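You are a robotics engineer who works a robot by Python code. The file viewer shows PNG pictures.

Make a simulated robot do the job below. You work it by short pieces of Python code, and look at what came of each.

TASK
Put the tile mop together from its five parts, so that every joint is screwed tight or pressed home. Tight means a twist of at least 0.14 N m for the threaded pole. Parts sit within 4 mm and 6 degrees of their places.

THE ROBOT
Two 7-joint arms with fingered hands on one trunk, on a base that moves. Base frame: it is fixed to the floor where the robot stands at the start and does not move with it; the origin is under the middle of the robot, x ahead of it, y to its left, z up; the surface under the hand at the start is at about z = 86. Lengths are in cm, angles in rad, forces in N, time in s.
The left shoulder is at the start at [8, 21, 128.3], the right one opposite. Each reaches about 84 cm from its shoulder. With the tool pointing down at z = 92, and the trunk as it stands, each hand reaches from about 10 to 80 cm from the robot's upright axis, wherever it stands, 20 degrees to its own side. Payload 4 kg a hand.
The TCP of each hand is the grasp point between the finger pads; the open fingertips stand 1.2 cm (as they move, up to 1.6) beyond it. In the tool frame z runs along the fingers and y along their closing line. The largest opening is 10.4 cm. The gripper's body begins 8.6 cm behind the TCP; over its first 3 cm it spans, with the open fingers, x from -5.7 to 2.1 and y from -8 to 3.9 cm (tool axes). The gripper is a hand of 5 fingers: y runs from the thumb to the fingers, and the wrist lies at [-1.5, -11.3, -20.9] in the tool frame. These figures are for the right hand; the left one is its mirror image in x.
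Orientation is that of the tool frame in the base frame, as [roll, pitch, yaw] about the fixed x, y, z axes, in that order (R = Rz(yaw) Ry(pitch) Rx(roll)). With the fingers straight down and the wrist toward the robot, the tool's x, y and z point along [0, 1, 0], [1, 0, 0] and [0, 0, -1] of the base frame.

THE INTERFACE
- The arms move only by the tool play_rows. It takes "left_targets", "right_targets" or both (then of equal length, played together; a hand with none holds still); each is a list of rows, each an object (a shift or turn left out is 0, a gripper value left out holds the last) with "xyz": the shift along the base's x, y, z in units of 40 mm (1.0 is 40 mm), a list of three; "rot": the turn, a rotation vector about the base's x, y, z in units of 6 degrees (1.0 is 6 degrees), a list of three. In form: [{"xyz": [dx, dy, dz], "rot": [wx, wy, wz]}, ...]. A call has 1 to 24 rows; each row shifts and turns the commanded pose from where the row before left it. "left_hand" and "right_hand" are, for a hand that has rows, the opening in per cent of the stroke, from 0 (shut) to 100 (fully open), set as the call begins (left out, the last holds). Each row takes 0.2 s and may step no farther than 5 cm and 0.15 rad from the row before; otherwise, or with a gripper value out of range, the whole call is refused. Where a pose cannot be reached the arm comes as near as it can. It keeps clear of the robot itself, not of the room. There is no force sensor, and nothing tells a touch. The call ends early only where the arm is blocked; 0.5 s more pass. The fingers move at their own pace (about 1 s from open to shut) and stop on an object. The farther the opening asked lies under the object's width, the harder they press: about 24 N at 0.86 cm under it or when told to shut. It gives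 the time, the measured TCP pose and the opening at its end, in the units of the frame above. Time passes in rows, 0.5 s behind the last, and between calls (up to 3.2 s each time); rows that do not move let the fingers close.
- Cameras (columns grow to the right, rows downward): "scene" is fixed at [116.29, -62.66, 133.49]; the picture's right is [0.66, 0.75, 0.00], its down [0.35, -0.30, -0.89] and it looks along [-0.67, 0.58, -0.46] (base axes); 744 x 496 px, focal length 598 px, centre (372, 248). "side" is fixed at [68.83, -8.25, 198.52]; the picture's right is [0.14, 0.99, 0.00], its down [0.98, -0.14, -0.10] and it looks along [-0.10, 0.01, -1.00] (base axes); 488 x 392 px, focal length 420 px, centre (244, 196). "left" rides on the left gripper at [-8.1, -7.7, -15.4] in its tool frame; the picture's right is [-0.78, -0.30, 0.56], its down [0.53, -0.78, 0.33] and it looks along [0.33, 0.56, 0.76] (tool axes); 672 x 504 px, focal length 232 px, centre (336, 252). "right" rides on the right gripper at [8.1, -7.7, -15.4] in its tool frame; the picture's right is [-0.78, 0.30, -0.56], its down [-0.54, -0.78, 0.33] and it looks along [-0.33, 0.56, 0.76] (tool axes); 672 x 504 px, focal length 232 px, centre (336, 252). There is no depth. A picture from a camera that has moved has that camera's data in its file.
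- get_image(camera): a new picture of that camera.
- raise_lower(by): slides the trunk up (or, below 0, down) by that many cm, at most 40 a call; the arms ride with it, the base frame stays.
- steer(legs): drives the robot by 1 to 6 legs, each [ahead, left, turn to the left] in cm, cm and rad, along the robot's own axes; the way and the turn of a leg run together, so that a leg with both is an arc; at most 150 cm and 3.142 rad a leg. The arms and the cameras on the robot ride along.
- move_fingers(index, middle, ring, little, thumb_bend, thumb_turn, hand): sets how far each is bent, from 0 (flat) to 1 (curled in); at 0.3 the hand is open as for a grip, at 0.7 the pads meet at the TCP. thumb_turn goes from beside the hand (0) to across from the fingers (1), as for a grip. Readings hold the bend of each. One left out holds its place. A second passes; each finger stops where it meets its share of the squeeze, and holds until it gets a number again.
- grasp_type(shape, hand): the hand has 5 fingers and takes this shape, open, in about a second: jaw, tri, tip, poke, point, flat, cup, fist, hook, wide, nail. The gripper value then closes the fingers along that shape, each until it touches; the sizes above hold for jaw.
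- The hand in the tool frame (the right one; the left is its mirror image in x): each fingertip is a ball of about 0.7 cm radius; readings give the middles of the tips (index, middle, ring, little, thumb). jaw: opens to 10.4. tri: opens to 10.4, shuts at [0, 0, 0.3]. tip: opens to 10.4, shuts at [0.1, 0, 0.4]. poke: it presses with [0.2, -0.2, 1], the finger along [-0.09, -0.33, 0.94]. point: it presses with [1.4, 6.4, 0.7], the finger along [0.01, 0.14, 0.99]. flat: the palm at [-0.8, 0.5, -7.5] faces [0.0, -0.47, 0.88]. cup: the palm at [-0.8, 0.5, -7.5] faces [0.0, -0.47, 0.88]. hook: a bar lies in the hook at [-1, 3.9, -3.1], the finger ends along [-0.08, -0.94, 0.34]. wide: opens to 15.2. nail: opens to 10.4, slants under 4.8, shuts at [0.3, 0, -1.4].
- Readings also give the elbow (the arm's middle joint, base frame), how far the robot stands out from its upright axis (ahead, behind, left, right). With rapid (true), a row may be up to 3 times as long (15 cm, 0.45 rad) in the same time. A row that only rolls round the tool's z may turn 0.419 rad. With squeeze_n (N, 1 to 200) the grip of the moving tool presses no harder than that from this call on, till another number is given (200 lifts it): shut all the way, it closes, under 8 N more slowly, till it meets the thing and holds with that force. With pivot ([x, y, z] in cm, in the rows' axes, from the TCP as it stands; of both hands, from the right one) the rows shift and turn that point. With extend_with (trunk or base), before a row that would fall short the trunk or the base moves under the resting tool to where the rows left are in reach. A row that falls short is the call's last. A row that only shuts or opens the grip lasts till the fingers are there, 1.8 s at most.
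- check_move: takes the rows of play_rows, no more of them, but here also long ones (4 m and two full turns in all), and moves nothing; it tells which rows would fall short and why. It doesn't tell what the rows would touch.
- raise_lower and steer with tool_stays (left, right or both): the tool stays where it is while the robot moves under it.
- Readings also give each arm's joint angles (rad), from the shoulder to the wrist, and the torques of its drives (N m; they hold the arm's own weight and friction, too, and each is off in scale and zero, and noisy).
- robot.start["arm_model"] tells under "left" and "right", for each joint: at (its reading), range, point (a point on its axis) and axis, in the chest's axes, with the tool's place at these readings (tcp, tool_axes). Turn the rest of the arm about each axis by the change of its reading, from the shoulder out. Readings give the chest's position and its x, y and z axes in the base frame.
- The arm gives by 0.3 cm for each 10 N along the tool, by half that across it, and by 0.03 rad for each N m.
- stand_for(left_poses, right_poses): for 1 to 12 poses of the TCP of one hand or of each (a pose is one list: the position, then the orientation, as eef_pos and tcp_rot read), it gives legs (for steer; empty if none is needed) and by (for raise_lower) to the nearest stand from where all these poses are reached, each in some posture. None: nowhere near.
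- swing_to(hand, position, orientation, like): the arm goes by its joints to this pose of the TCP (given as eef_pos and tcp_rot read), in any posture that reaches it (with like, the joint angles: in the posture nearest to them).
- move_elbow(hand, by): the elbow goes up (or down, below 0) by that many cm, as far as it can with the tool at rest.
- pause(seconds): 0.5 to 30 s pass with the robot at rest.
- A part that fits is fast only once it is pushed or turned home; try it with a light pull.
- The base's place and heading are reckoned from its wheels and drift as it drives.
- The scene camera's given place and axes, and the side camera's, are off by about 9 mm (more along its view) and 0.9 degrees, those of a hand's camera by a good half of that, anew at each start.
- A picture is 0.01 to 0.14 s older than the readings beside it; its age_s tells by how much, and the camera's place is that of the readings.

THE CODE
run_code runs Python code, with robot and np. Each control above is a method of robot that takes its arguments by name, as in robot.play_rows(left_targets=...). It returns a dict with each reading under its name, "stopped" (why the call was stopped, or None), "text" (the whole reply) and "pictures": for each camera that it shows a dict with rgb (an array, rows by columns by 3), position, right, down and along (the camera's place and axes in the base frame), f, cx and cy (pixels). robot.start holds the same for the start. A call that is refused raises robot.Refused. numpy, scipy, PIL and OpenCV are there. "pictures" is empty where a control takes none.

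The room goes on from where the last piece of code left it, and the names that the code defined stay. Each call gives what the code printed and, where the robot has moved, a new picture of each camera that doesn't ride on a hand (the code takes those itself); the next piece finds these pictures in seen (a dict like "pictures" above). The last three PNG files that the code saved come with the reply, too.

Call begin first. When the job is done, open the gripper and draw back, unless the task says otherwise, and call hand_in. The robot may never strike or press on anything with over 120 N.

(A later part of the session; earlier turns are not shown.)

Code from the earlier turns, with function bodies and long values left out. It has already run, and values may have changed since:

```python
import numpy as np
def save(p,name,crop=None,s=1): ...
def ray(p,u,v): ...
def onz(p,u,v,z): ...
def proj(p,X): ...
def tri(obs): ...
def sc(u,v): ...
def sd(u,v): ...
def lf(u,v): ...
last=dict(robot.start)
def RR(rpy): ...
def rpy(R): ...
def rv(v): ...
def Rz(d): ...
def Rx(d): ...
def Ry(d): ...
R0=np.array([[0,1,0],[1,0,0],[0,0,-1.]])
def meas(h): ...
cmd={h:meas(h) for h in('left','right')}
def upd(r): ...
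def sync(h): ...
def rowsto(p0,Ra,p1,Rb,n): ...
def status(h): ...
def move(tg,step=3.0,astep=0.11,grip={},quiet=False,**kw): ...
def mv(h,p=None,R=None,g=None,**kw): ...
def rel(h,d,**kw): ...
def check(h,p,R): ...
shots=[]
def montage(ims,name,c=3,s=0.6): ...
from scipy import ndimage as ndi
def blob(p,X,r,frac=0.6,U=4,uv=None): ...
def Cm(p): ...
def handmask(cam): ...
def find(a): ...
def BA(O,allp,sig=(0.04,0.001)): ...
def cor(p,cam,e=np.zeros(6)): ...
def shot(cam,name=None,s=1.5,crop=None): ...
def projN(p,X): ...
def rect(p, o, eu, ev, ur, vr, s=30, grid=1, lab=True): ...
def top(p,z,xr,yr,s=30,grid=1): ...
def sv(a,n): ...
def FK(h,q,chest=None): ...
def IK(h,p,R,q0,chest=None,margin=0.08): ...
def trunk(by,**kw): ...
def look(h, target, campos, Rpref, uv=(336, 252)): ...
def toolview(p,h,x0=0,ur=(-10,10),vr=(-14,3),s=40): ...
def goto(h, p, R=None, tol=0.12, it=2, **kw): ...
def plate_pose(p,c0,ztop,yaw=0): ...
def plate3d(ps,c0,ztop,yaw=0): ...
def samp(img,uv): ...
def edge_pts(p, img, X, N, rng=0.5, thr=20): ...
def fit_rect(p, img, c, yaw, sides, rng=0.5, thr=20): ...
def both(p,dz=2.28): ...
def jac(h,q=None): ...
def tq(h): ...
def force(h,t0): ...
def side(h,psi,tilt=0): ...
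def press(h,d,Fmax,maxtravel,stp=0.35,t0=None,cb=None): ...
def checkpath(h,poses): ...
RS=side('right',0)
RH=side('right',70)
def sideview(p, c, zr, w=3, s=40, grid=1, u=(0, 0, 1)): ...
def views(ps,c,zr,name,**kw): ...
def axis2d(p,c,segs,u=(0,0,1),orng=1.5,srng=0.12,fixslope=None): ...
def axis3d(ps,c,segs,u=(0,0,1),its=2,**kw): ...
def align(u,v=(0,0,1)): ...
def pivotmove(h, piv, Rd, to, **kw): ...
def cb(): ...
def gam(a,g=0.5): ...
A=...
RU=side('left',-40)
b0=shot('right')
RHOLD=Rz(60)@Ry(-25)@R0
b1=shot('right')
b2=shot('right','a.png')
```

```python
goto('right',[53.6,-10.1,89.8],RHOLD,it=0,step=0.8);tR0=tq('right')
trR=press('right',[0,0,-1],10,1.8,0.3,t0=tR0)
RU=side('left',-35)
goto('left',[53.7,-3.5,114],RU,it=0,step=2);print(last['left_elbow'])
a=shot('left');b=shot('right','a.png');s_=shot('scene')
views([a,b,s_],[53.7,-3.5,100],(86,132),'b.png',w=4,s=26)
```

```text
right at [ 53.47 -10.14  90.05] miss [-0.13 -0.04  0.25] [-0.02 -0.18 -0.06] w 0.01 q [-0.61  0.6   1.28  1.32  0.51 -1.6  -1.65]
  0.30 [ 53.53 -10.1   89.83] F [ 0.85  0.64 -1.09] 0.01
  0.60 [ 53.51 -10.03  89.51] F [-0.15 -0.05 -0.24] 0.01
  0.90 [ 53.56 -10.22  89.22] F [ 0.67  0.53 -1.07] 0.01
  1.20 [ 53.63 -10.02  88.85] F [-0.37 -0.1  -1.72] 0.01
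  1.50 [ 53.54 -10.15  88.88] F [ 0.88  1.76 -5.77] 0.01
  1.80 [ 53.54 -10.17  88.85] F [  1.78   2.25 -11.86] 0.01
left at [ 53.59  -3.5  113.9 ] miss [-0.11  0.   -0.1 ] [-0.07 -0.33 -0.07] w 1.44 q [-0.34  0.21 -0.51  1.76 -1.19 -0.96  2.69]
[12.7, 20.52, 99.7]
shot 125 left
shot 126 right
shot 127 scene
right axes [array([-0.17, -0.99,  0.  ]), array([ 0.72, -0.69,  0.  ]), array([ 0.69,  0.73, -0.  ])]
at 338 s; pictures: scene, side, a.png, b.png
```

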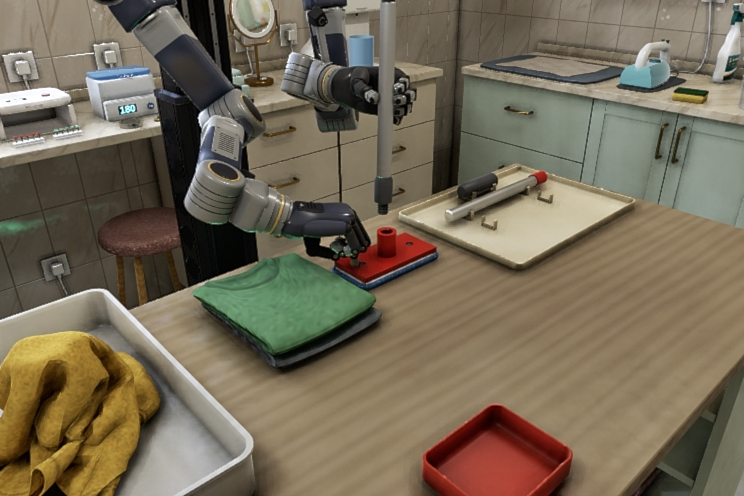

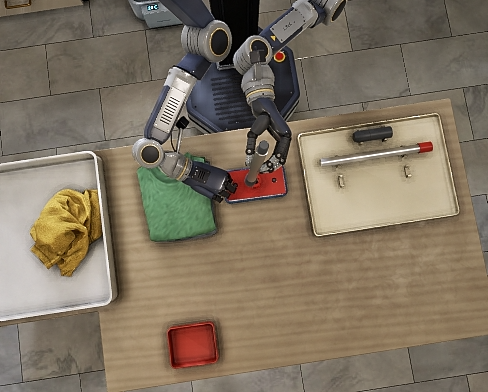

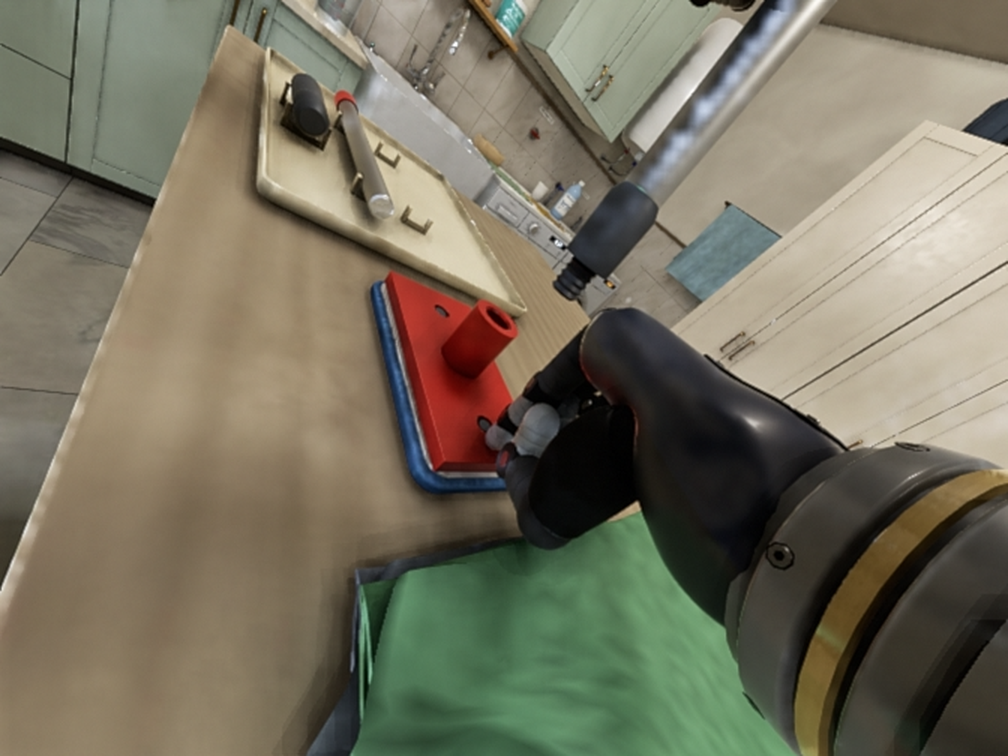

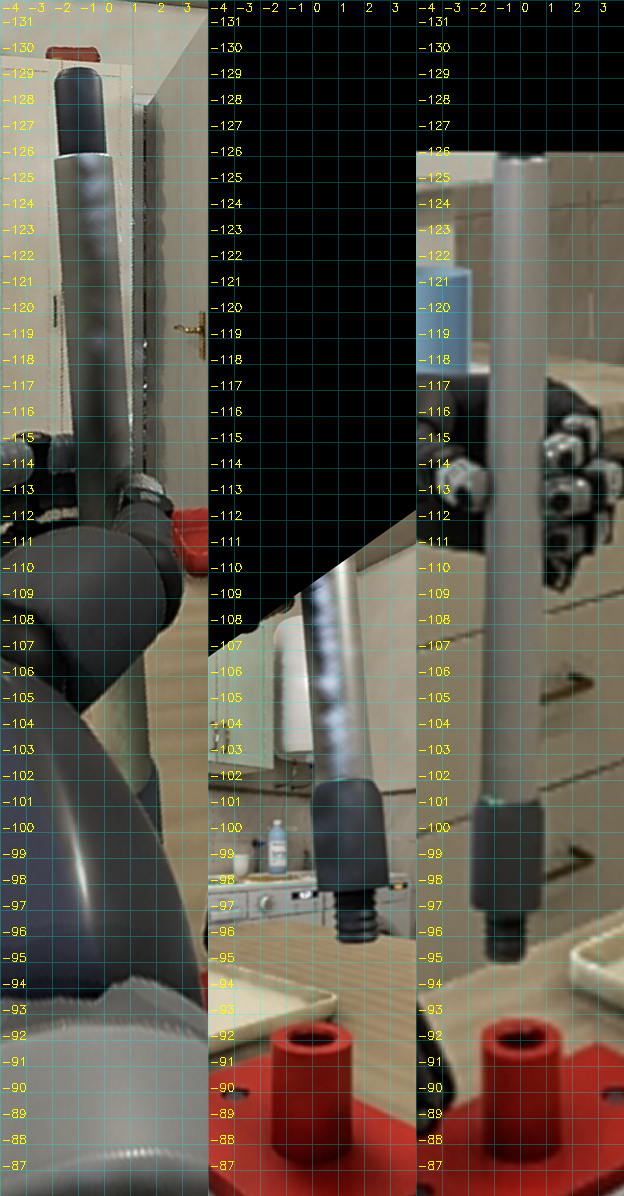

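```python
def axisN(vs,c,u=(0,0,1),its=2,orng=1.5,srng=0.12,pr=True):
    # vs: list of (picture, segments, weight)
    c=np.array(c,float);u=np.array(u,float);u=u/u[2]
    for it in range(its):
        A=[];B=[]
        for p,segs,w in vs:
            z0=min(s_[0] for s_ in segs);z1=max(s_[1] for s_ in segs);zm=(z0+z1)/2
            e,o,sl=axis2d(p,c+u*(zm-c[2]),segs,u/np.linalg.norm(u),orng if it==0 else 0.3,srng if it==0 else 0.024)
            for z in(z0,z1):
                A.append(w*np.r_[e[:2],e[:2]*(z-c[2])]);B.append(w*(o+sl*(z-zm)))
        x=np.linalg.lstsq(np.array(A),np.array(B),rcond=None)[0];c[:2]+=x[:2];u[:2]+=x[2:]
    u=u/np.linalg.norm(u)
    if pr: print('axis',c,'tilt deg',np.degrees(u[:2]),'resid',np.array(A)@x-B)
    return c,u
def lowsegs(zt): return [(zt+.2,zt+1.8,.83),(zt+2.3,zt+5.4,1.37),(zt+6.3,zt+12,1.1)]
def upsegs(zt): return [(zt+20.5,zt+30,1.1),(zt+30.6,zt+33,.88)]
def pole3(zt,c0,u0=(0,0,1),**kw):
    a=shot('left');b=shot('right');s_=shot('scene')
    r=axisN([(a,upsegs(zt),1),(b,lowsegs(zt),1),(s_,lowsegs(zt)+[(zt+21,min(zt+29.5,125.5),1.1)],0.7)],[c0[0],c0[1],zt],u0,**kw)
    return r+([a,b,s_],)
trunk(-6,tool_stays='both')
c,u,ps=pole3(95.5,[54.5,-5.0],(-0.04,0.07,1))
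pivotmove('left',c,align(u),[53.7,-3.45,95],step=1)
c,u,ps=pole3(95,[53.7,-3.45],orng=.7,srng=.04)
views(ps,[53.7,-3.45,100],(86,132),'b.png',w=4,s=26)
def arc(h,axis_xy,deg,dz=0,dstep=5,**kw):
    # turn the hand about the upright through axis_xy
    n=max(1,int(np.ceil(abs(deg)/dstep)));mp=meas(h)[0];o=cmd[h][0]-mp if kw.get('o') is None else kw['o'];kw.pop('o',None)
    c3=np.r_[axis_xy[:2],0];p0=cmd[h][0]-o;Ra=cmd[h][1];rows=[];prev=cmd[h]
    for i in range(1,n+1):
        Rd=Rz(deg*i/n);nx=(c3+Rd@(p0-c3)+[0,0,dz*i/n]+o,Rd@Ra);rows+=rowsto(*prev,*nx,1);prev=nx
    for i in range(0,n,24):
        r=upd(robot.play_rows(**{h+'_targets':rows[i:i+24]},**kw))
        if r['stopped']: print(r['text'][:400]);sync(h);return False
    cmd[h]=prev;return True
```

```text
left pos [ 53.57  -3.53 113.94] err [-0.54 -0.05  0.45] roterr [ 0.22 -0.13 -0.  ] w 1.44 q [-0.34  0.34 -0.54  1.85 -1.04 -1.09  2.5 ] tq [-0.15  8.6   0.54  5.81 -1.11  0.88  0.  ]
right pos [ 53.52 -10.27  88.72] err [-0.63 -0.52  0.74] roterr [ 0.24 -0.27  0.25] w 0.01 q [-0.62  0.66  1.27  1.42  0.47 -1.68 -1.57] tq [ 0.15  7.32 -1.68  2.45 -0.87  0.01 -0.15]
[0.09, -0.17, 123.52] [16.27, 19.52, 94.69] [21.52, -9.33, 99.41]
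shot 128 left
shot 129 right
shot 130 scene
axis [54.71 -5.07 95.5 ] tilt deg [-2.84  4.54] resid [ 0.07  0.01  0.05 -0.1   0.02  0.07]
left pos [ 53.42  -3.24 113.58] err [-0.6   0.09  0.49] roterr [ 0.19 -0.25 -0.08] w 1.44 q [-0.34  0.35 -0.54  1.88 -0.98 -1.14  2.37] tq [-0.14  9.15  0.48  5.52 -1.08  1.    0.  ]
shot 131 left
shot 132 right
shot 133 scene
axis [53.78 -3.44 95.  ] tilt deg [-0.35  0.11] resid [ 0.08  0.01  0.04 -0.09  0.03  0.07]
right axes [array([-0.13, -0.99,  0.  ]), array([ 0.72, -0.69,  0.  ]), array([ 0.69,  0.73, -0.  ])]
at 340 s; pictures: scene, side, b.png
```

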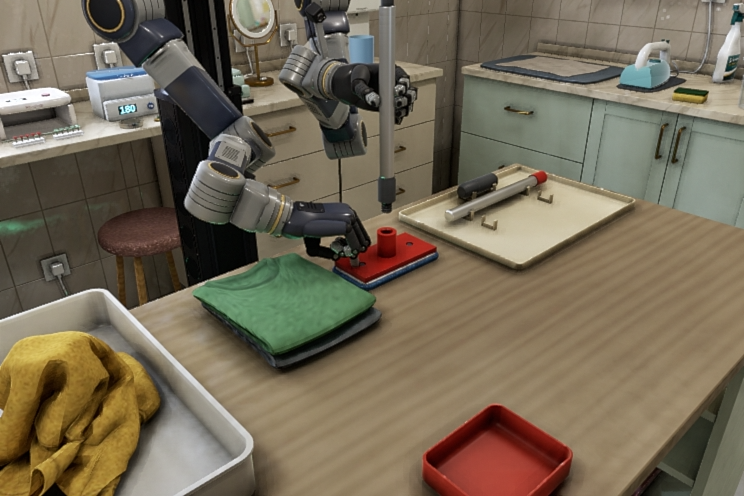

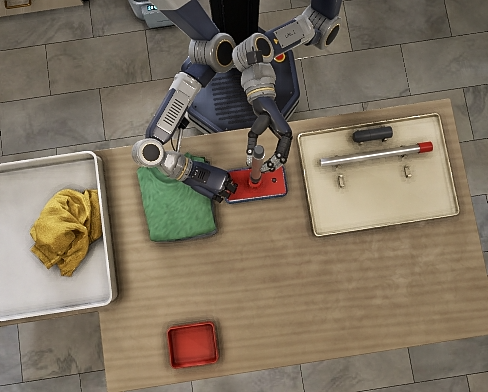

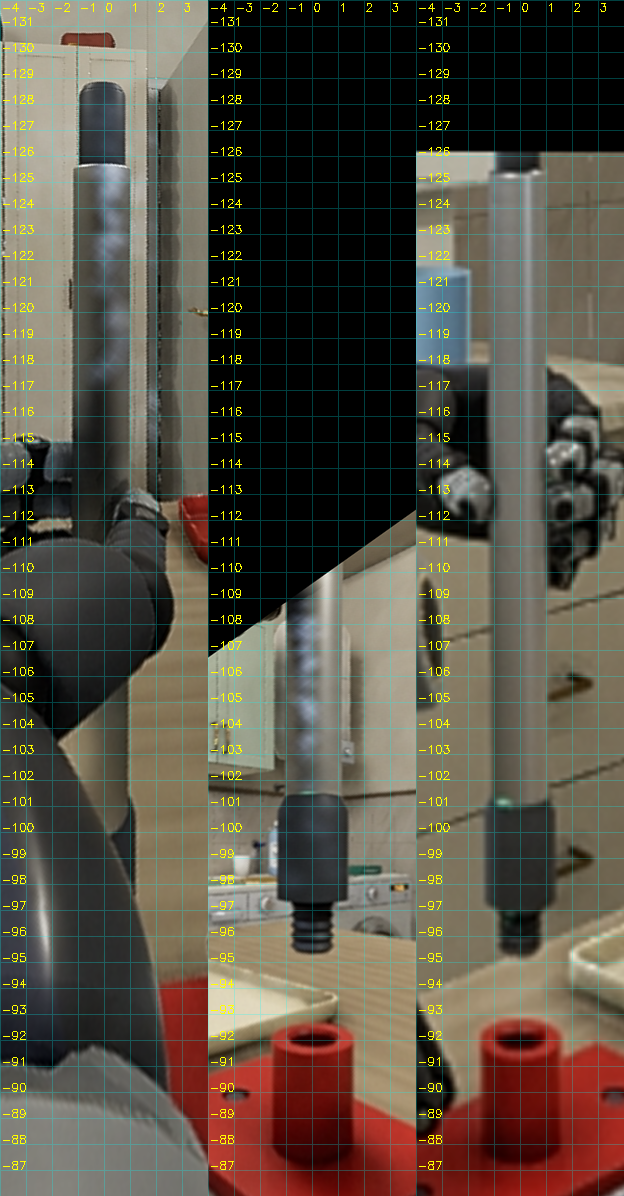

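```python
oL=cmd['left'][0]-meas('left')[0]
for i in range(5):
    t_=last['t']
    if not arc('left',c,-19,o=oL): break
    status('left');print('  dt',round(last['t']-t_,1),last['left_elbow'])
    c2,u2,ps=pole3(95,[53.7,-3.45],orng=.7,srng=.04)
views(ps,[53.7,-3.45,100],(86,132),'b.png',w=4,s=26)
```

```text
left pos [ 53.45  -3.29 113.53] err [-0.65 -0.06  0.44] roterr [ 0.32  0.05 -0.2 ] w 1.44 q [-0.09  0.25 -0.5   1.98 -0.41 -0.76  1.93] tq [-0.02  8.07  0.58  5.88 -0.42  1.31 -0.01]
  dt 2.0 [14.08, 21.46, 93.79]
shot 134 left
shot 135 right
shot 136 scene
axis [53.86 -3.3  95.  ] tilt deg [-0.51 -0.91] resid [ 0.02  0.03  0.02 -0.03  0.01  0.06]
left pos [ 53.66  -3.09 113.44] err [-0.56  0.07  0.35] roterr [ 0.08 -0.14 -0.05] w 1.44 q [ 0.26  0.33 -0.61  1.92  0.5  -0.68  1.27] tq [ 0.35  7.97  1.03  6.57  0.22  1.5  -0.06]
  dt 1.3 [15.8, 24.62, 94.6]
shot 137 left
shot 138 right
shot 139 scene
axis [53.89 -3.47 95.  ] tilt deg [-0.12 -0.38] resid [ 0.01  0.03 -0.    0.   -0.    0.06]
left pos [ 53.8   -3.03 113.61] err [-0.55  0.09  0.52] roterr [ 0.05 -0.12 -0.19] w 1.44 q [ 0.42  0.53 -0.66  1.71  1.25 -0.81  0.76] tq [0.06 9.25 2.49 6.35 0.62 1.05 0.01]
  dt 1.3 [19.87, 27.78, 96.67]
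shot 140 left
shot 141 right
shot 142 scene
axis [53.83 -3.46 95.  ] tilt deg [-0.09 -0.08] resid [ 0.02  0.01 -0.01  0.02  0.01  0.03]
left pos [ 53.89  -2.96 113.48] err [-0.59  0.18  0.39] roterr [ 0.03 -0.19 -0.21] w 1.44 q [ 0.36  0.73 -0.59  1.38  1.7  -1.08  0.41] tq [ 0.25 11.46  2.74  5.95  1.05  0.79  0.01]
  dt 1.3 [25.31, 28.74, 99.8]
shot 143 left
shot 144 right
shot 145 scene
axis [53.86 -3.51 95.  ] tilt deg [-0.17  0.02] resid [ 0.02  0.   -0.01  0.03  0.01  0.02]
left pos [ 54.05  -3.24 113.42] err [-0.55 -0.05  0.33] roterr [ 0.25 -0.24 -0.11] w 1.44 q [ 0.22  0.96 -0.54  0.95  1.93 -1.42  0.17] tq [ 0.09 14.45  2.67  5.74  1.36  0.47  0.02]
  dt 1.3 [30.92, 27.23, 104.41]
shot 146 left
shot 147 right
shot 148 scene
axis [53.86 -3.57 95.  ] tilt deg [-0.22  0.19] resid [ 0.   -0.01  0.01 -0.01  0.   -0.  ]
right axes [array([-0.98,  0.22,  0.  ]), array([ 0.72, -0.7 ,  0.  ]), array([ 0.69,  0.73, -0.  ])]
at 347 s; pictures: scene, side, b.png
```

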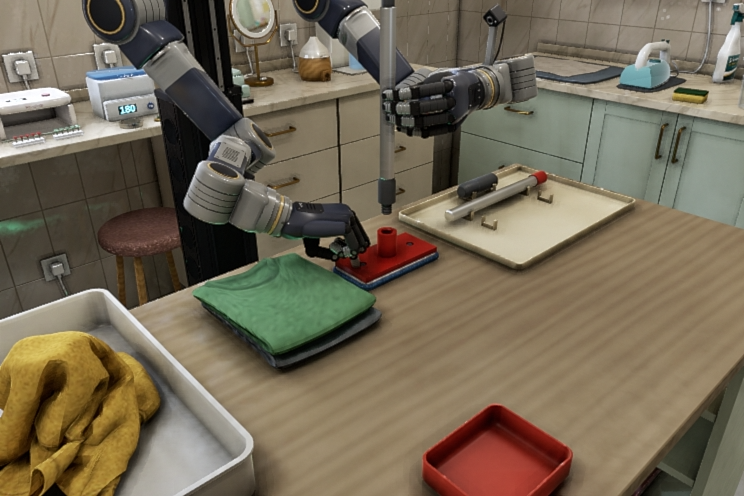

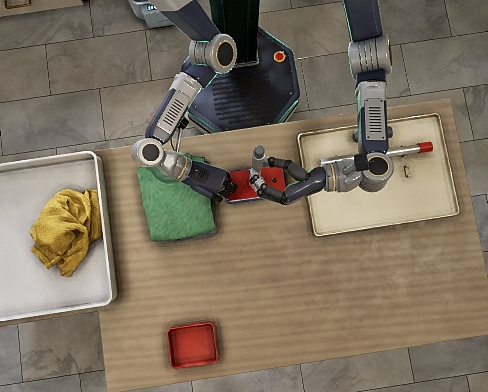

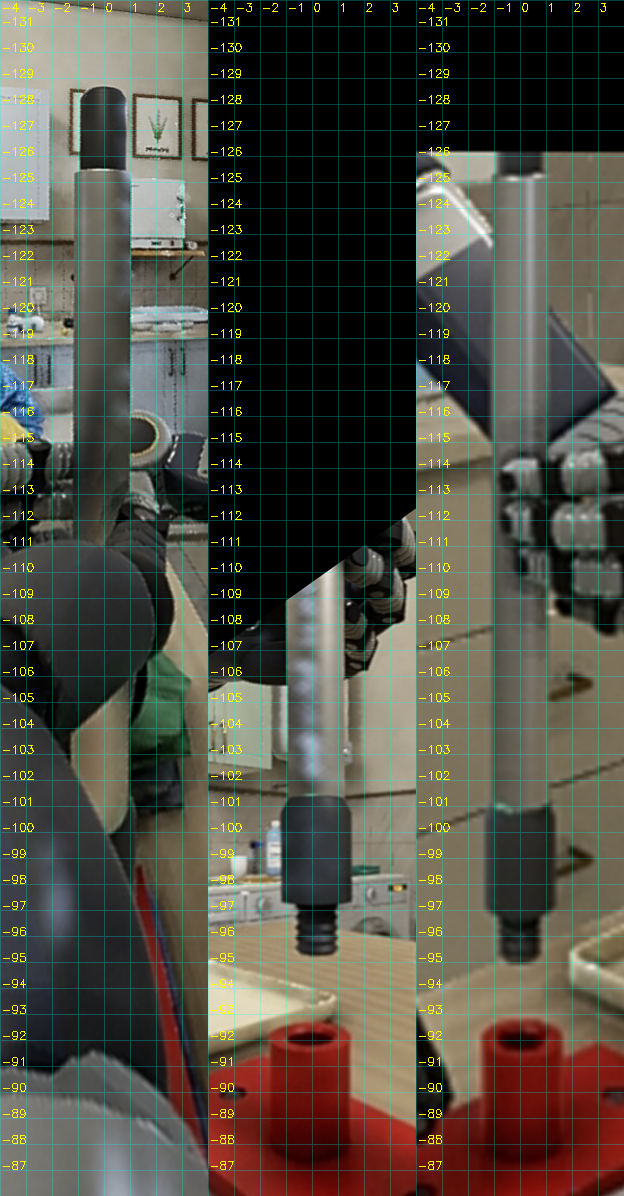

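```python
sv(gam(sideview(ps[1],c2,(94,99),w=2,s=140,grid=0)[0],0.6),'a.png')
arc('left',c,95,o=oL);status('left');status('right');print(force('right',tR0),last['right_fingertips'][0])
rel('left',[0,0,-2.2],step=0.6)
def sockxy(ps,c0):
    sk=[axis2d(p,np.r_[c0[:2],90],[(89,91.4,1.6)],orng=.6,fixslope=0) for p in ps]
    return np.array(c0[:2])+np.linalg.solve([x[0][:2] for x in sk],[x[1] for x in sk])
def tipxy(ps,c0,zt):
    sk=[axis2d(p,np.r_[c0[:2],zt],lowsegs(zt)[:2],orng=.6,fixslope=0) for p in ps]
    return np.array(c0[:2])+np.linalg.solve([x[0][:2] for x in sk],[x[1] for x in sk])
c,u,ps=pole3(93.1,[53.7,-3.45],orng=.7,srng=.04)
sk=sockxy(ps[1:],c);tp=tipxy(ps[1:],c,93.1);print('socket',sk,'tip',tp)
views(ps[1:],[53.7,-3.45,100],(87,103),'b.png',w=4,s=55)
```

```text
left pos [ 53.45  -3.34 113.52] err [-0.57 -0.01  0.43] roterr [ 0.17  0.12 -0.29] w 1.44 q [-0.34  0.36 -0.53  1.88 -0.96 -1.15  2.35] tq [-0.6   9.11  0.24  5.82 -1.07  0.87  0.01]
right pos [ 53.61 -10.13  88.78] err [-0.54 -0.38  0.8 ] roterr [ 0.2  -0.11  0.14] w 0.01 q [-0.62  0.66  1.26  1.43  0.47 -1.69 -1.56] tq [ 0.16  8.97 -1.82  3.08 -0.44  0.13 -0.1 ]
[  1.44   1.2  -10.09] [0.17, 0.3, 0.38]
left pos [ 53.63  -3.24 111.26] err [-0.39  0.09  0.37] roterr [ 0.25  0.1  -0.35] w 1.44 q [-0.33  0.3  -0.53  1.86 -1.01 -1.09  2.41] tq [ 0.39  8.13  0.52  6.34 -0.98  0.96 -0.06]
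shot 149 left
shot 150 right
shot 151 scene
axis [53.91 -3.55 93.1 ] tilt deg [-0.73  0.04] resid [ 0.06  0.01  0.03 -0.07  0.02  0.06]
socket [53.94 -3.29] tip [53.84 -3.56]
right axes [array([ 0.72, -0.69,  0.  ]), array([ 0.69,  0.73, -0.  ])]
at 354 s; pictures: scene, side, a.png, b.png
```

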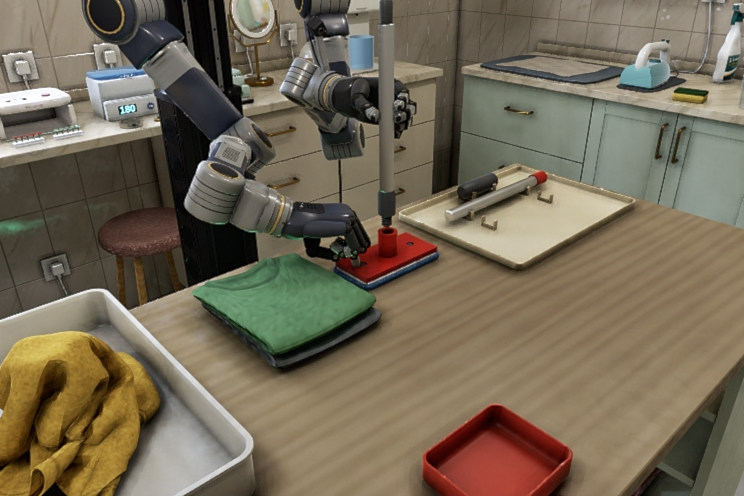

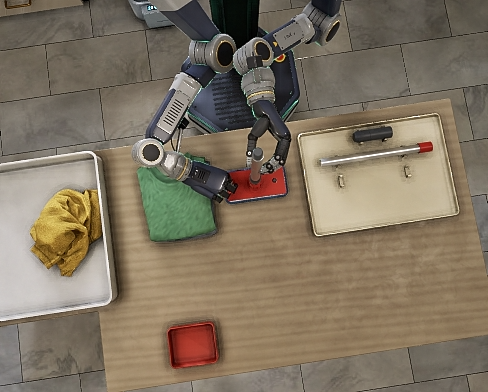

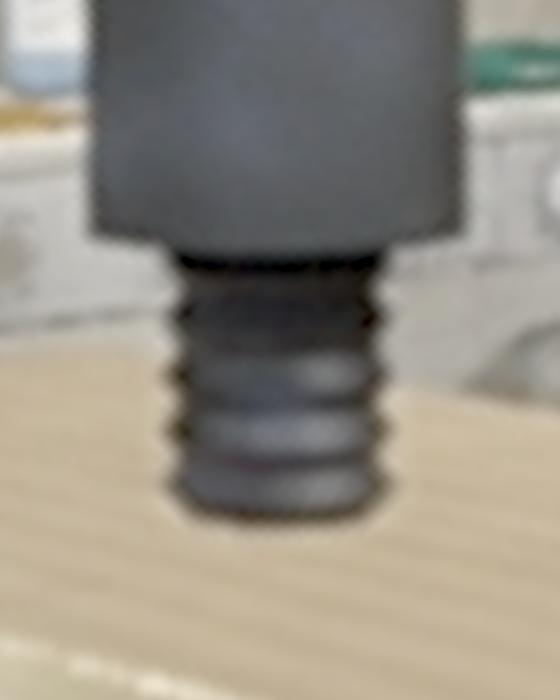

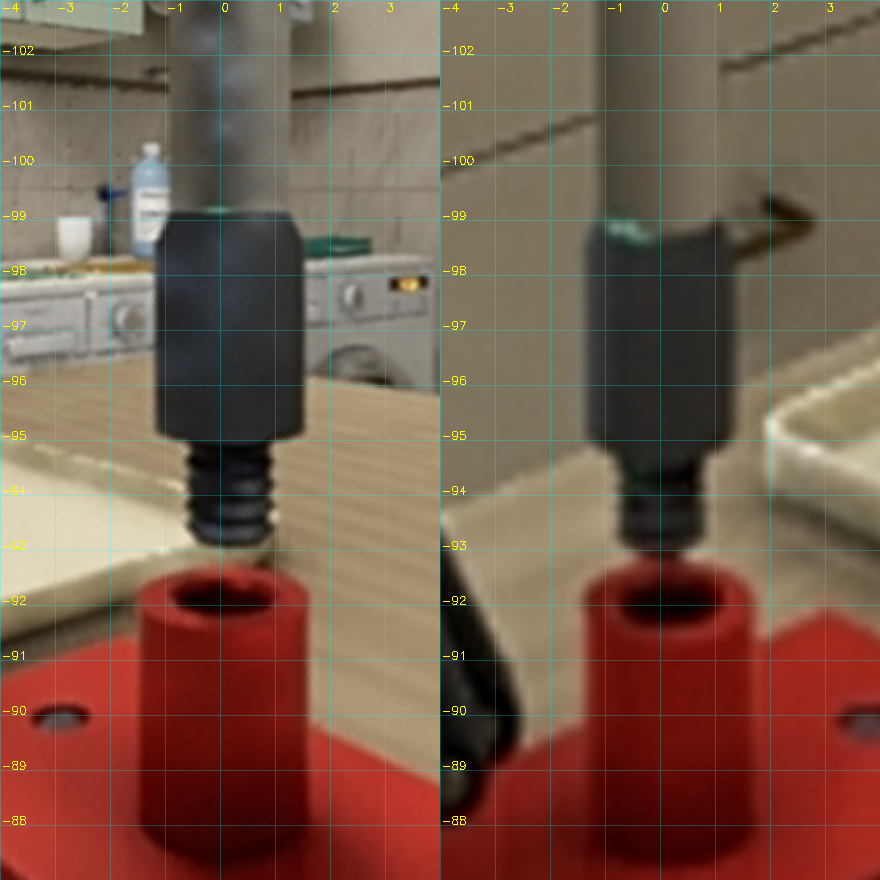

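```python
pivotmove('left',np.r_[tp,93.2],Ry(0.5),np.r_[sk,92.6],step=0.4)
ps=[shot('right'),shot('scene')]
sk=sockxy(ps,c);tp=tipxy(ps,c,92.6);print('socket',sk,'tip',tp)
t0=tq('left');ims=[]
def cb(): ims.append(sideview(shot('right'),np.r_[sk,90],(90,99),w=2.5,s=45,grid=1)[0])
cb()
if np.linalg.norm(sk-tp)<0.2:
    rel('left',np.r_[(sk-tp)*0.7,-0.2]);t0=(t0+tq('left'))/2;cb()
    tr=press('left',[0,0,-1],4,2.4,0.3,t0=t0,cb=cb)
montage(ims,'a.png',5,1)
```

```text
left pos [ 53.8   -2.98 110.8 ] err [-0.48  0.08  0.51] roterr [ 0.06 -0.31 -0.23] w 1.44 q [-0.32  0.29 -0.53  1.85 -1.02 -1.07  2.43] tq [-0.01  9.02  0.58  5.92 -1.08  0.94 -0.02]
shot 152 right
shot 153 scene
socket [53.96 -3.29] tip [54.18 -3.37]
shot 154 right
at 354 s; pictures: scene, side, a.png
```

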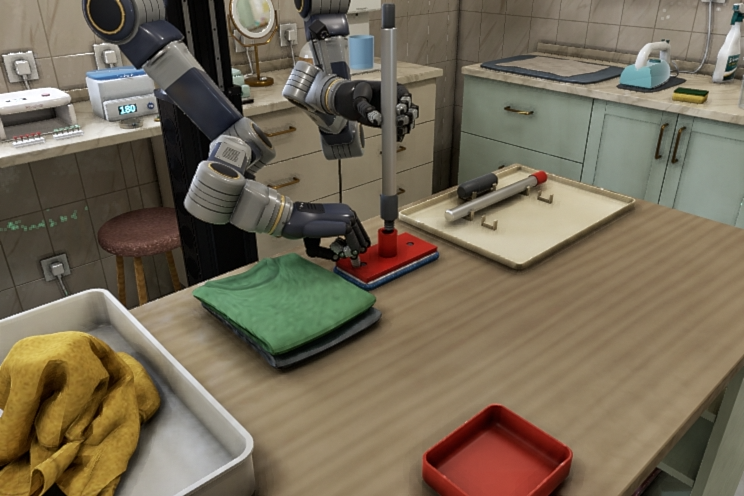

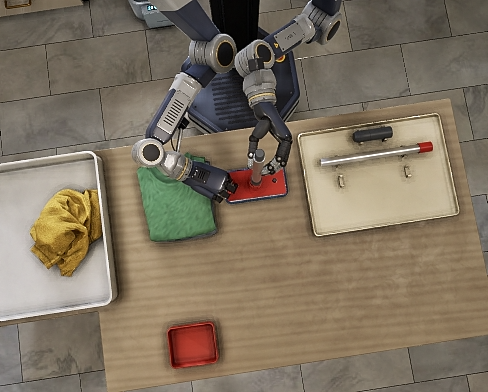

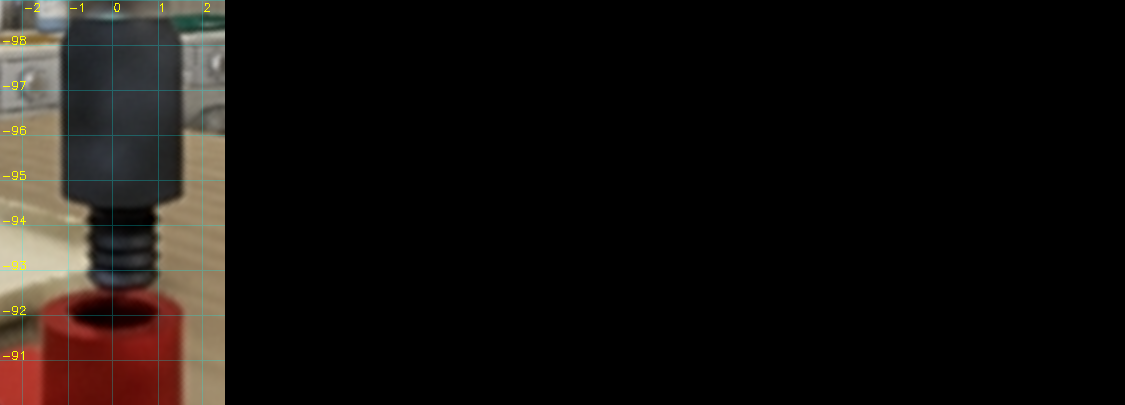

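```python
rel('left',np.r_[(sk-tp)*0.9,-0.2])
ps=[shot('right'),shot('scene')]
sk=sockxy(ps,c);tp=tipxy(ps,c,92.5);print('socket',sk,'tip',tp)
t0=(t0+tq('left'))/2;ims=[];cb()
if np.linalg.norm(sk-tp)<0.16:
    tr=press('left',[0,0,-1],4,2.4,0.3,t0=t0,cb=cb)
montage(ims,'a.png',5,1)
```

```text
left pos [ 53.46  -3.03 110.64] err [-0.62 -0.04  0.55] roterr [ 0.16 -0.36 -0.18] w 1.44 q [-0.32  0.28 -0.53  1.85 -1.03 -1.06  2.43] tq [ 0.18  8.25  0.31  6.27 -1.07  0.97 -0.01]
shot 155 right
shot 156 scene
socket [53.95 -3.28] tip [54.01 -3.26]
shot 157 right
  0.30 [ 53.35  -2.94 110.19] F [-0.66  0.2  -0.52] 1.44
shot 158 right
  0.60 [ 53.58  -2.95 110.03] F [-2.48  0.99 -0.53] 1.44
shot 159 right
  0.90 [ 53.62  -2.91 109.64] F [-1.28  0.67 -0.22] 1.44
shot 160 right
  1.20 [ 53.47  -2.92 109.42] F [-2.68  2.12 -0.84] 1.44
shot 161 right
  1.50 [ 53.46  -2.92 109.39] F [-1.1   1.68 -4.82] 1.45
shot 162 right
at 358 s; pictures: scene, side, a.png
```

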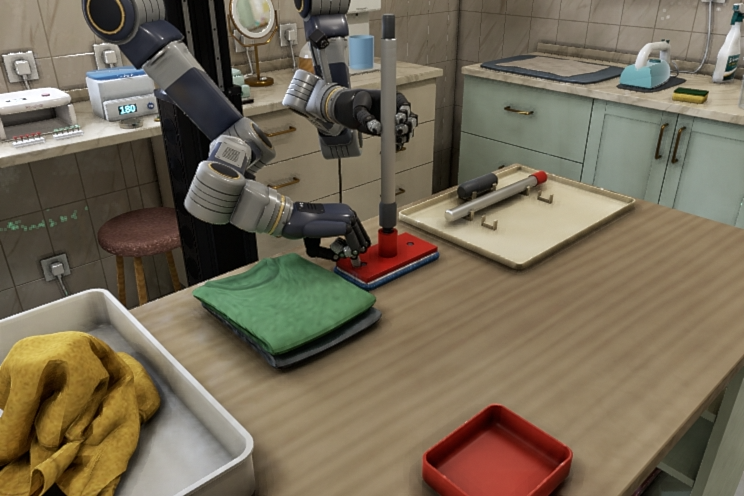

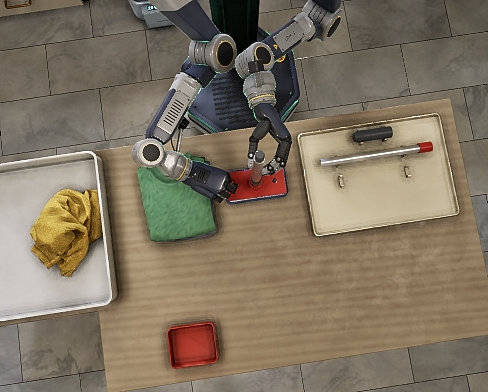

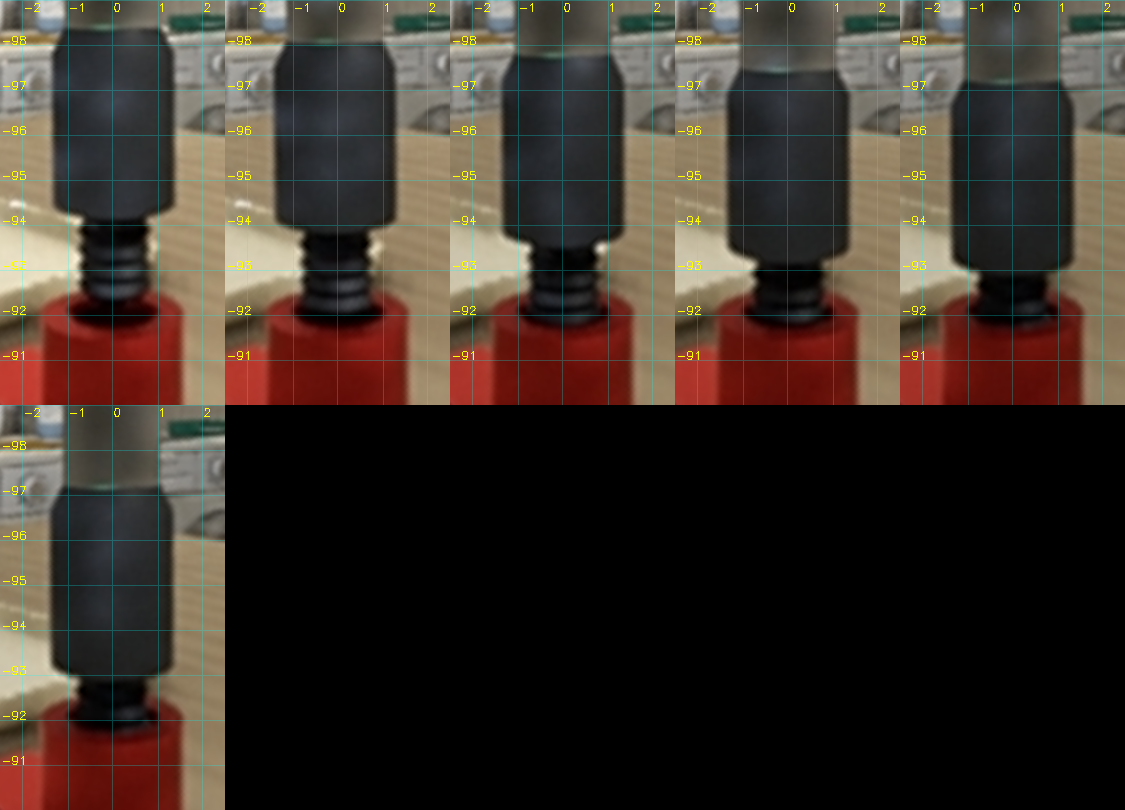

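```python
def collar_top(p,cxy):
    a,e=sideview(p,np.r_[cxy[:2],95],(94,99),w=0.7,s=50,grid=0);v=ndi.gaussian_filter1d(a.astype(float).mean((1,2)),1.5);g=-np.gradient(v);k=np.argmax(g[5:-5])+5
    w=np.clip(g[k-4:k+5],0,None);return 99-((np.arange(k-4,k+5)+.5)*w).sum()/w.sum()/50
def cb():
    p=shot('right');ims.append(sideview(p,np.r_[sk,90],(90,99),w=2.5,s=45,grid=1)[0]);print('collar top %.3f'%collar_top(p,sk))
ims=[];cb()
oL=np.array([0.55,0.0,-0.5])
cax=sk.copy()
for i in range(3):
    if not arc('left',cax,-33,dz=-0.05,o=oL): break
    status('left');cb()
print(last['left_fingertips']);status('right')
montage(ims,'a.png',5,1)
```

```text
shot 163 right
collar top 97.124
left pos [ 53.76  -2.83 109.28] err [-0.54 -0.02  0.74] roterr [ 0.1  -0.63 -0.13] w 1.51 q [ 0.18  0.19 -0.55  1.89  0.36 -0.54  1.27] tq [ 1.11  4.58  0.66  3.29 -0.32 -0.16 -0.31]
shot 164 right
collar top 97.088
left pos [ 54.    -2.75 109.35] err [-0.59  0.03  0.86] roterr [-0.31 -0.16  0.28] w 1.47 q [ 0.43  0.54 -0.65  1.51  1.55 -0.91  0.43] tq [ 0.48  7.43  1.04  2.08 -0.81 -0.21 -0.43]
shot 165 right
collar top 97.085
left pos [ 54.14  -2.91 109.24] err [-0.71  0.    0.8 ] roterr [-0.67 -0.4  -0.03] w 1.46 q [ 0.19  0.98 -0.56  0.75  1.98 -1.5  -0.01] tq [ 0.86 12.14  0.57  2.44 -0.87  0.54 -0.48]
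shot 166 right
collar top 97.068
[[-0.52, 1.53, 0.3], [1.12, 1.5, 0.42], [2.58, 1.33, -0.04], [4.34, 1.21, -1.2], [0.63, -1.61, 0.17]]
right pos [ 53.59 -10.1   88.77] err [-0.56 -0.35  0.79] roterr [ 0.14 -0.21  0.08] w 0.01 q [-0.62  0.66  1.26  1.43  0.47 -1.68 -1.56] tq [ 0.    9.5  -2.16  3.26 -0.32 -0.02 -0.03]
at 364 s; pictures: scene, side, a.png
```

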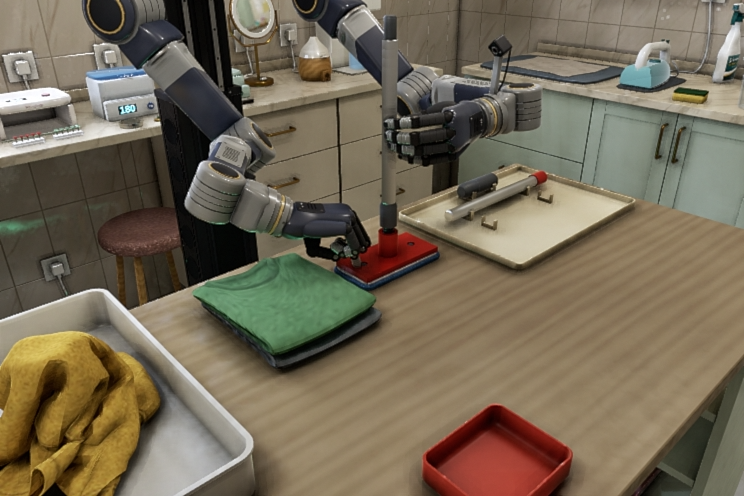

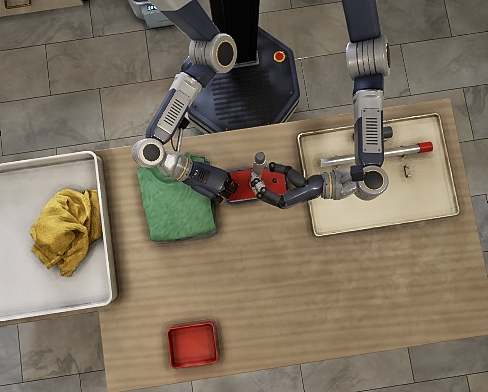

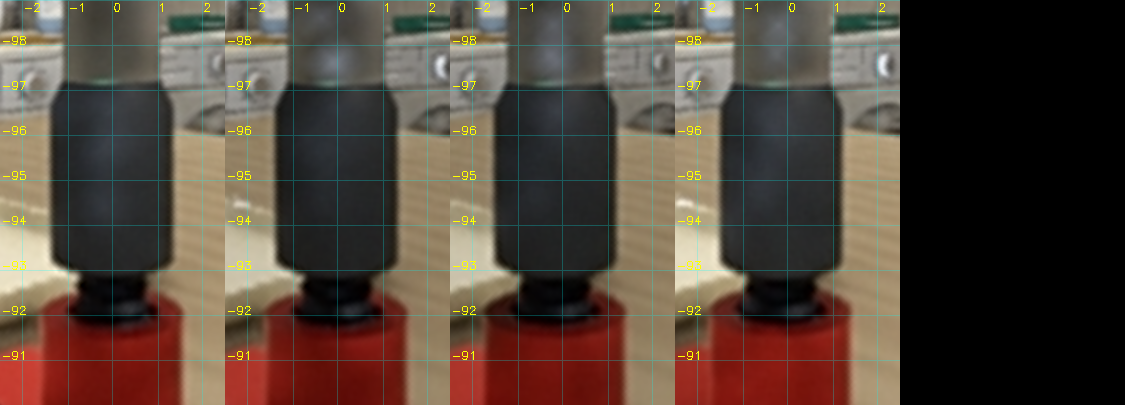

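```python
ims=[];cb();t1=tq('left')
for i in range(3):
    rel('left',[0,0,0.27],step=0.14);print(force('left',t1));cb()
montage(ims,'a.png',5,1)
```

```text
shot 167 right
collar top 97.068
left pos [ 54.14  -2.9  109.28] err [-0.71  0.01  0.57] roterr [-0.22 -0.28 -0.01] w 1.47 q [ 0.19  0.98 -0.56  0.76  1.97 -1.5   0.  ] tq [ 1.53 12.56  1.88  3.92 -0.01  0.59 -0.26]
[0.07 0.97 3.8 ]
shot 168 right
collar top 97.064
left pos [ 54.2   -2.88 109.48] err [-0.65  0.03  0.5 ] roterr [-0.02 -0.12  0.12] w 1.47 q [ 0.2   0.98 -0.59  0.77  2.   -1.49  0.  ] tq [ 1.07 14.35  2.69  4.76  0.83  0.64 -0.16]
[-0.2   0.19  7.34]
shot 169 right
collar top 97.062
left pos [ 54.31  -2.81 109.51] err [-0.54  0.1   0.26] roterr [ 0.14 -0.1   0.12] w 1.47 q [ 0.2   0.98 -0.59  0.77  2.   -1.49  0.01] tq [ 0.47 16.55  3.91  5.77  2.    0.57 -0.04]
[-1.03 -0.36 12.12]
shot 170 right
collar top 97.089
at 366 s; pictures: scene, side, a.png
```

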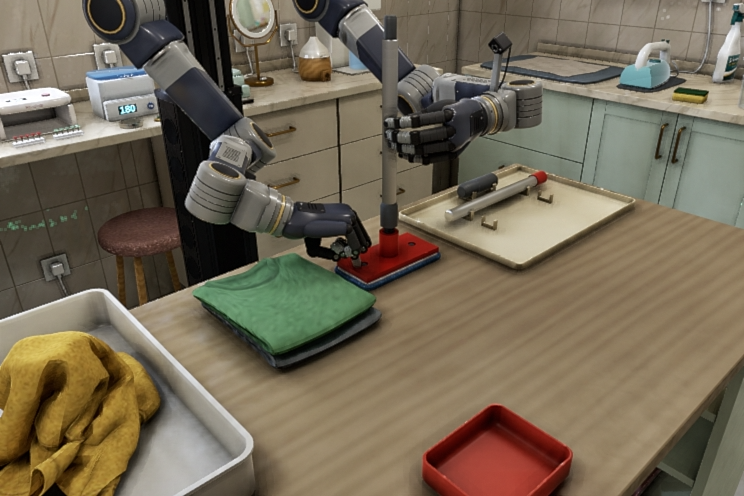

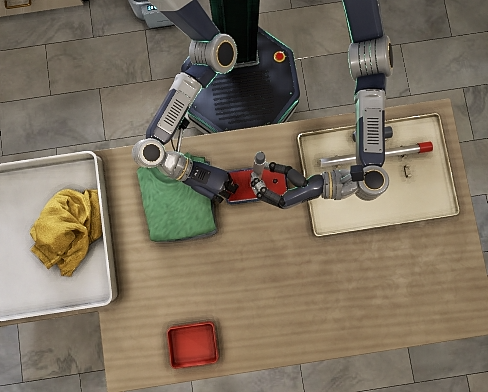

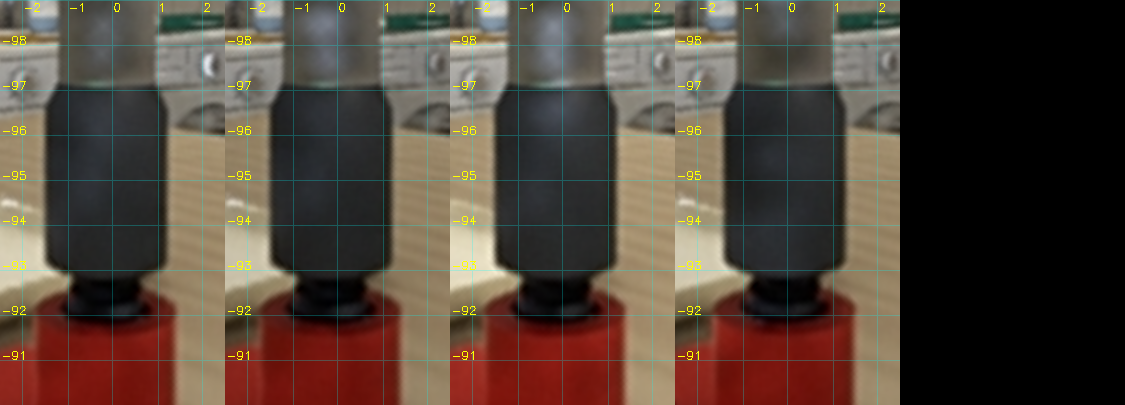

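```python
rel('left',[0,0,-0.3],step=0.15)
mv('left',g=28);upd(robot.pause(seconds=1));print(last['left_grip_width'])
c,u,ps=pole3(91.2,sk,orng=.9,srng=.06)
ims=[];cb()
views(ps,np.r_[sk,100],(86,128),'b.png',w=4,s=26)
```

```text
left pos [ 54.34  -2.79 109.49] err [-0.51  0.12  0.54] roterr [-0.09 -0.16  0.11] w 1.47 q [ 0.2   0.98 -0.59  0.77  2.   -1.49  0.  ] tq [ 0.4  15.19  3.15  4.43  1.07  0.52 -0.25]
left pos [ 54.29  -2.87 109.3 ] err [-0.56  0.04  0.35] roterr [-0.19 -0.39  0.1 ] w 2.91 q [ 0.2   0.98 -0.59  0.76  2.   -1.49 -0.  ] tq [-0.07 15.17  2.76  5.35  1.32  0.14 -0.11]
2.91
shot 171 left
shot 172 right
shot 173 scene
axis [53.94 -3.16 91.2 ] tilt deg [ 0.11 -0.29] resid [ 0.    0.   -0.01  0.01  0.    0.  ]
shot 174 right
collar top 97.081
right axes [array([-0.96,  0.29,  0.  ]), array([ 0.72, -0.7 ,  0.  ]), array([ 0.69,  0.72, -0.  ])]
at 369 s; pictures: scene, side, b.png
```

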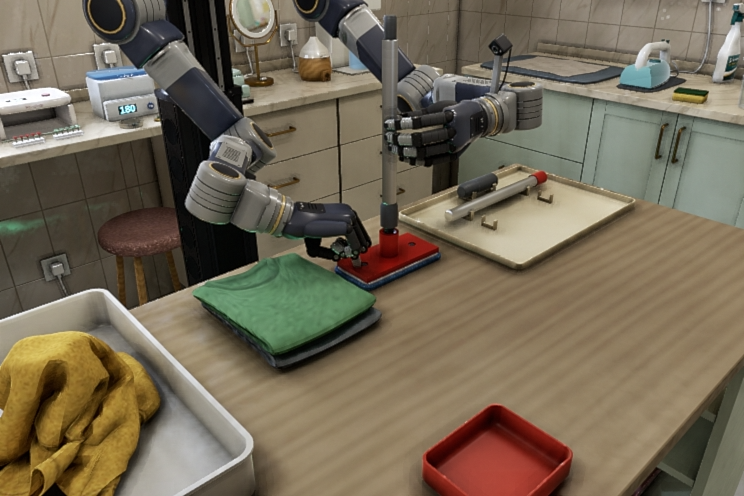

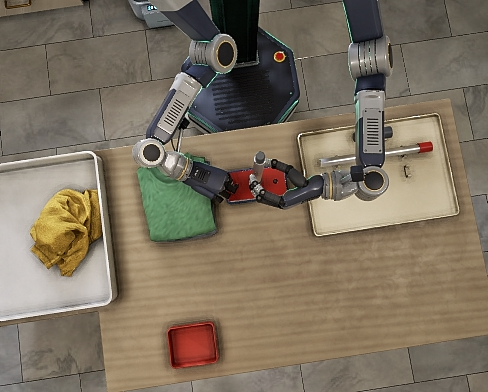

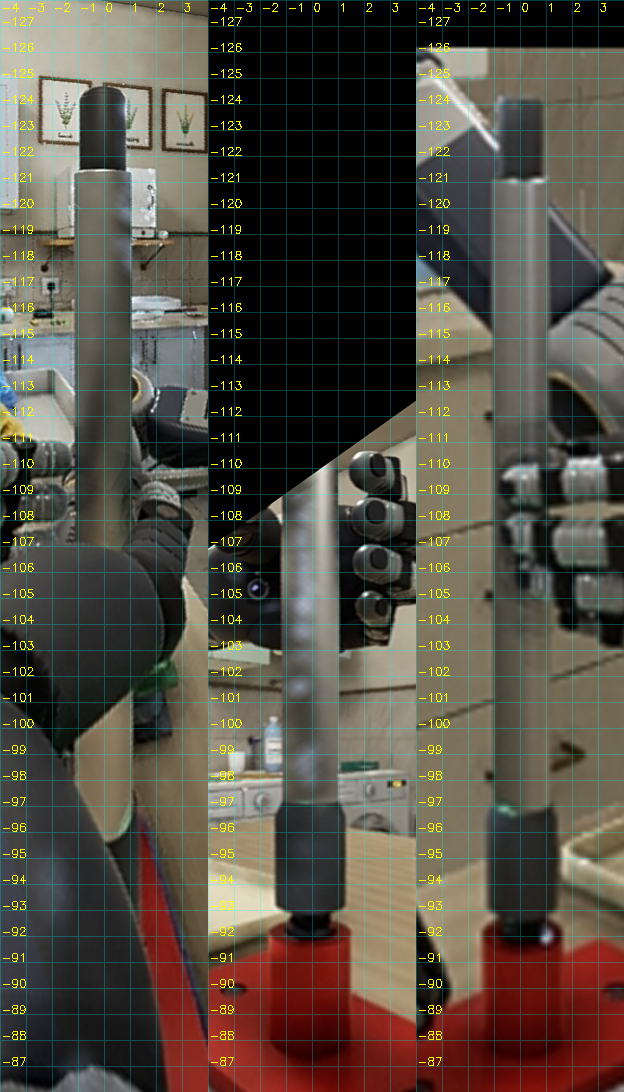

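```python
cax=c[:2]+u[:2]*22
mv('left',g=45,quiet=True);upd(robot.pause(seconds=0.5))
arc('left',cax,60,o=oL)
rel('left',-8*cmd['left'][1][:,2],step=2,quiet=True)
upd(robot.grasp_type(shape='tri',hand='left'))
def sidepose(h,cxy,z,psi,depth=0.3,back=0):
    R=side(h,psi);o=oL if h=='left' else oR
    return np.r_[cxy[:2],z]-(depth+back)*R[:,2]+o,R
ZG=114.5
mv('left',*sidepose('left',cax,ZG,-70,back=8),g=45)
mv('left',*sidepose('left',cax,ZG,-70),step=1.5)
arc('left',cax,42,o=oL);status('left');print(last['left_elbow'],last['right_elbow'])
def polenow(zt):
    a=shot('left');b=shot('right');s_=shot('scene')
    c_,u_=axisN([(a,[(117,zt+29.8,1.1),(zt+30.5,zt+32.8,.88)],1),(b,[(zt+2.4,zt+5.4,1.37),(zt+6.3,zt+16,1.1)],1),(s_,[(zt+2.4,zt+5.4,1.37),(zt+6.3,107,1.1),(zt+30.5,zt+32.5,.88)],0.7)],[cax[0],cax[1],ZG],orng=.9,srng=.04)
    return c_,u_,[a,b,s_]
c,u,ps=polenow(91.1)
mp,mR=meas('left');print('pole in tool',mR.T@(c-mp))
save(ps[0],'a.png',None,1.5)
```

```text
left pos [ 51.14   4.6  114.55] err [-0.55  0.07  0.55] roterr [ 0.1  -0.26  0.21] w 6.27 q [ 0.52  0.18 -0.59  2.07  0.78 -0.76  1.05] tq [-0.14  5.3   0.2   5.85  0.37  1.24 -0.02]
left pos [ 53.93  -2.9  114.49] err [-0.5   0.09  0.49] roterr [ 0.02 -0.27  0.16] w 4.65 q [ 0.27  0.32 -0.65  1.93  0.38 -0.61  1.44] tq [ 0.45  7.06  1.01  6.31  0.12  1.24 -0.11]
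left pos [ 53.67  -3.17 114.41] err [-0.6  -0.04  0.41] roterr [ 0.32 -0.09 -0.02] w 4.65 q [-0.42  0.41 -0.52  1.8  -1.13 -1.26  2.53] tq [ 0.46  8.86  0.67  5.75 -0.92  0.85 -0.11]
[17.58, 17.56, 95.02] [21.31, -9.41, 99.27]
shot 175 left
shot 176 right
shot 177 scene
axis [ 53.89  -3.11 114.5 ] tilt deg [-0.26  0.28] resid [ 0.03  0.01  0.02 -0.05  0.01  0.03]
pole in tool [-0.09  0.15  0.16]
at 381 s; pictures: scene, side, a.png
```

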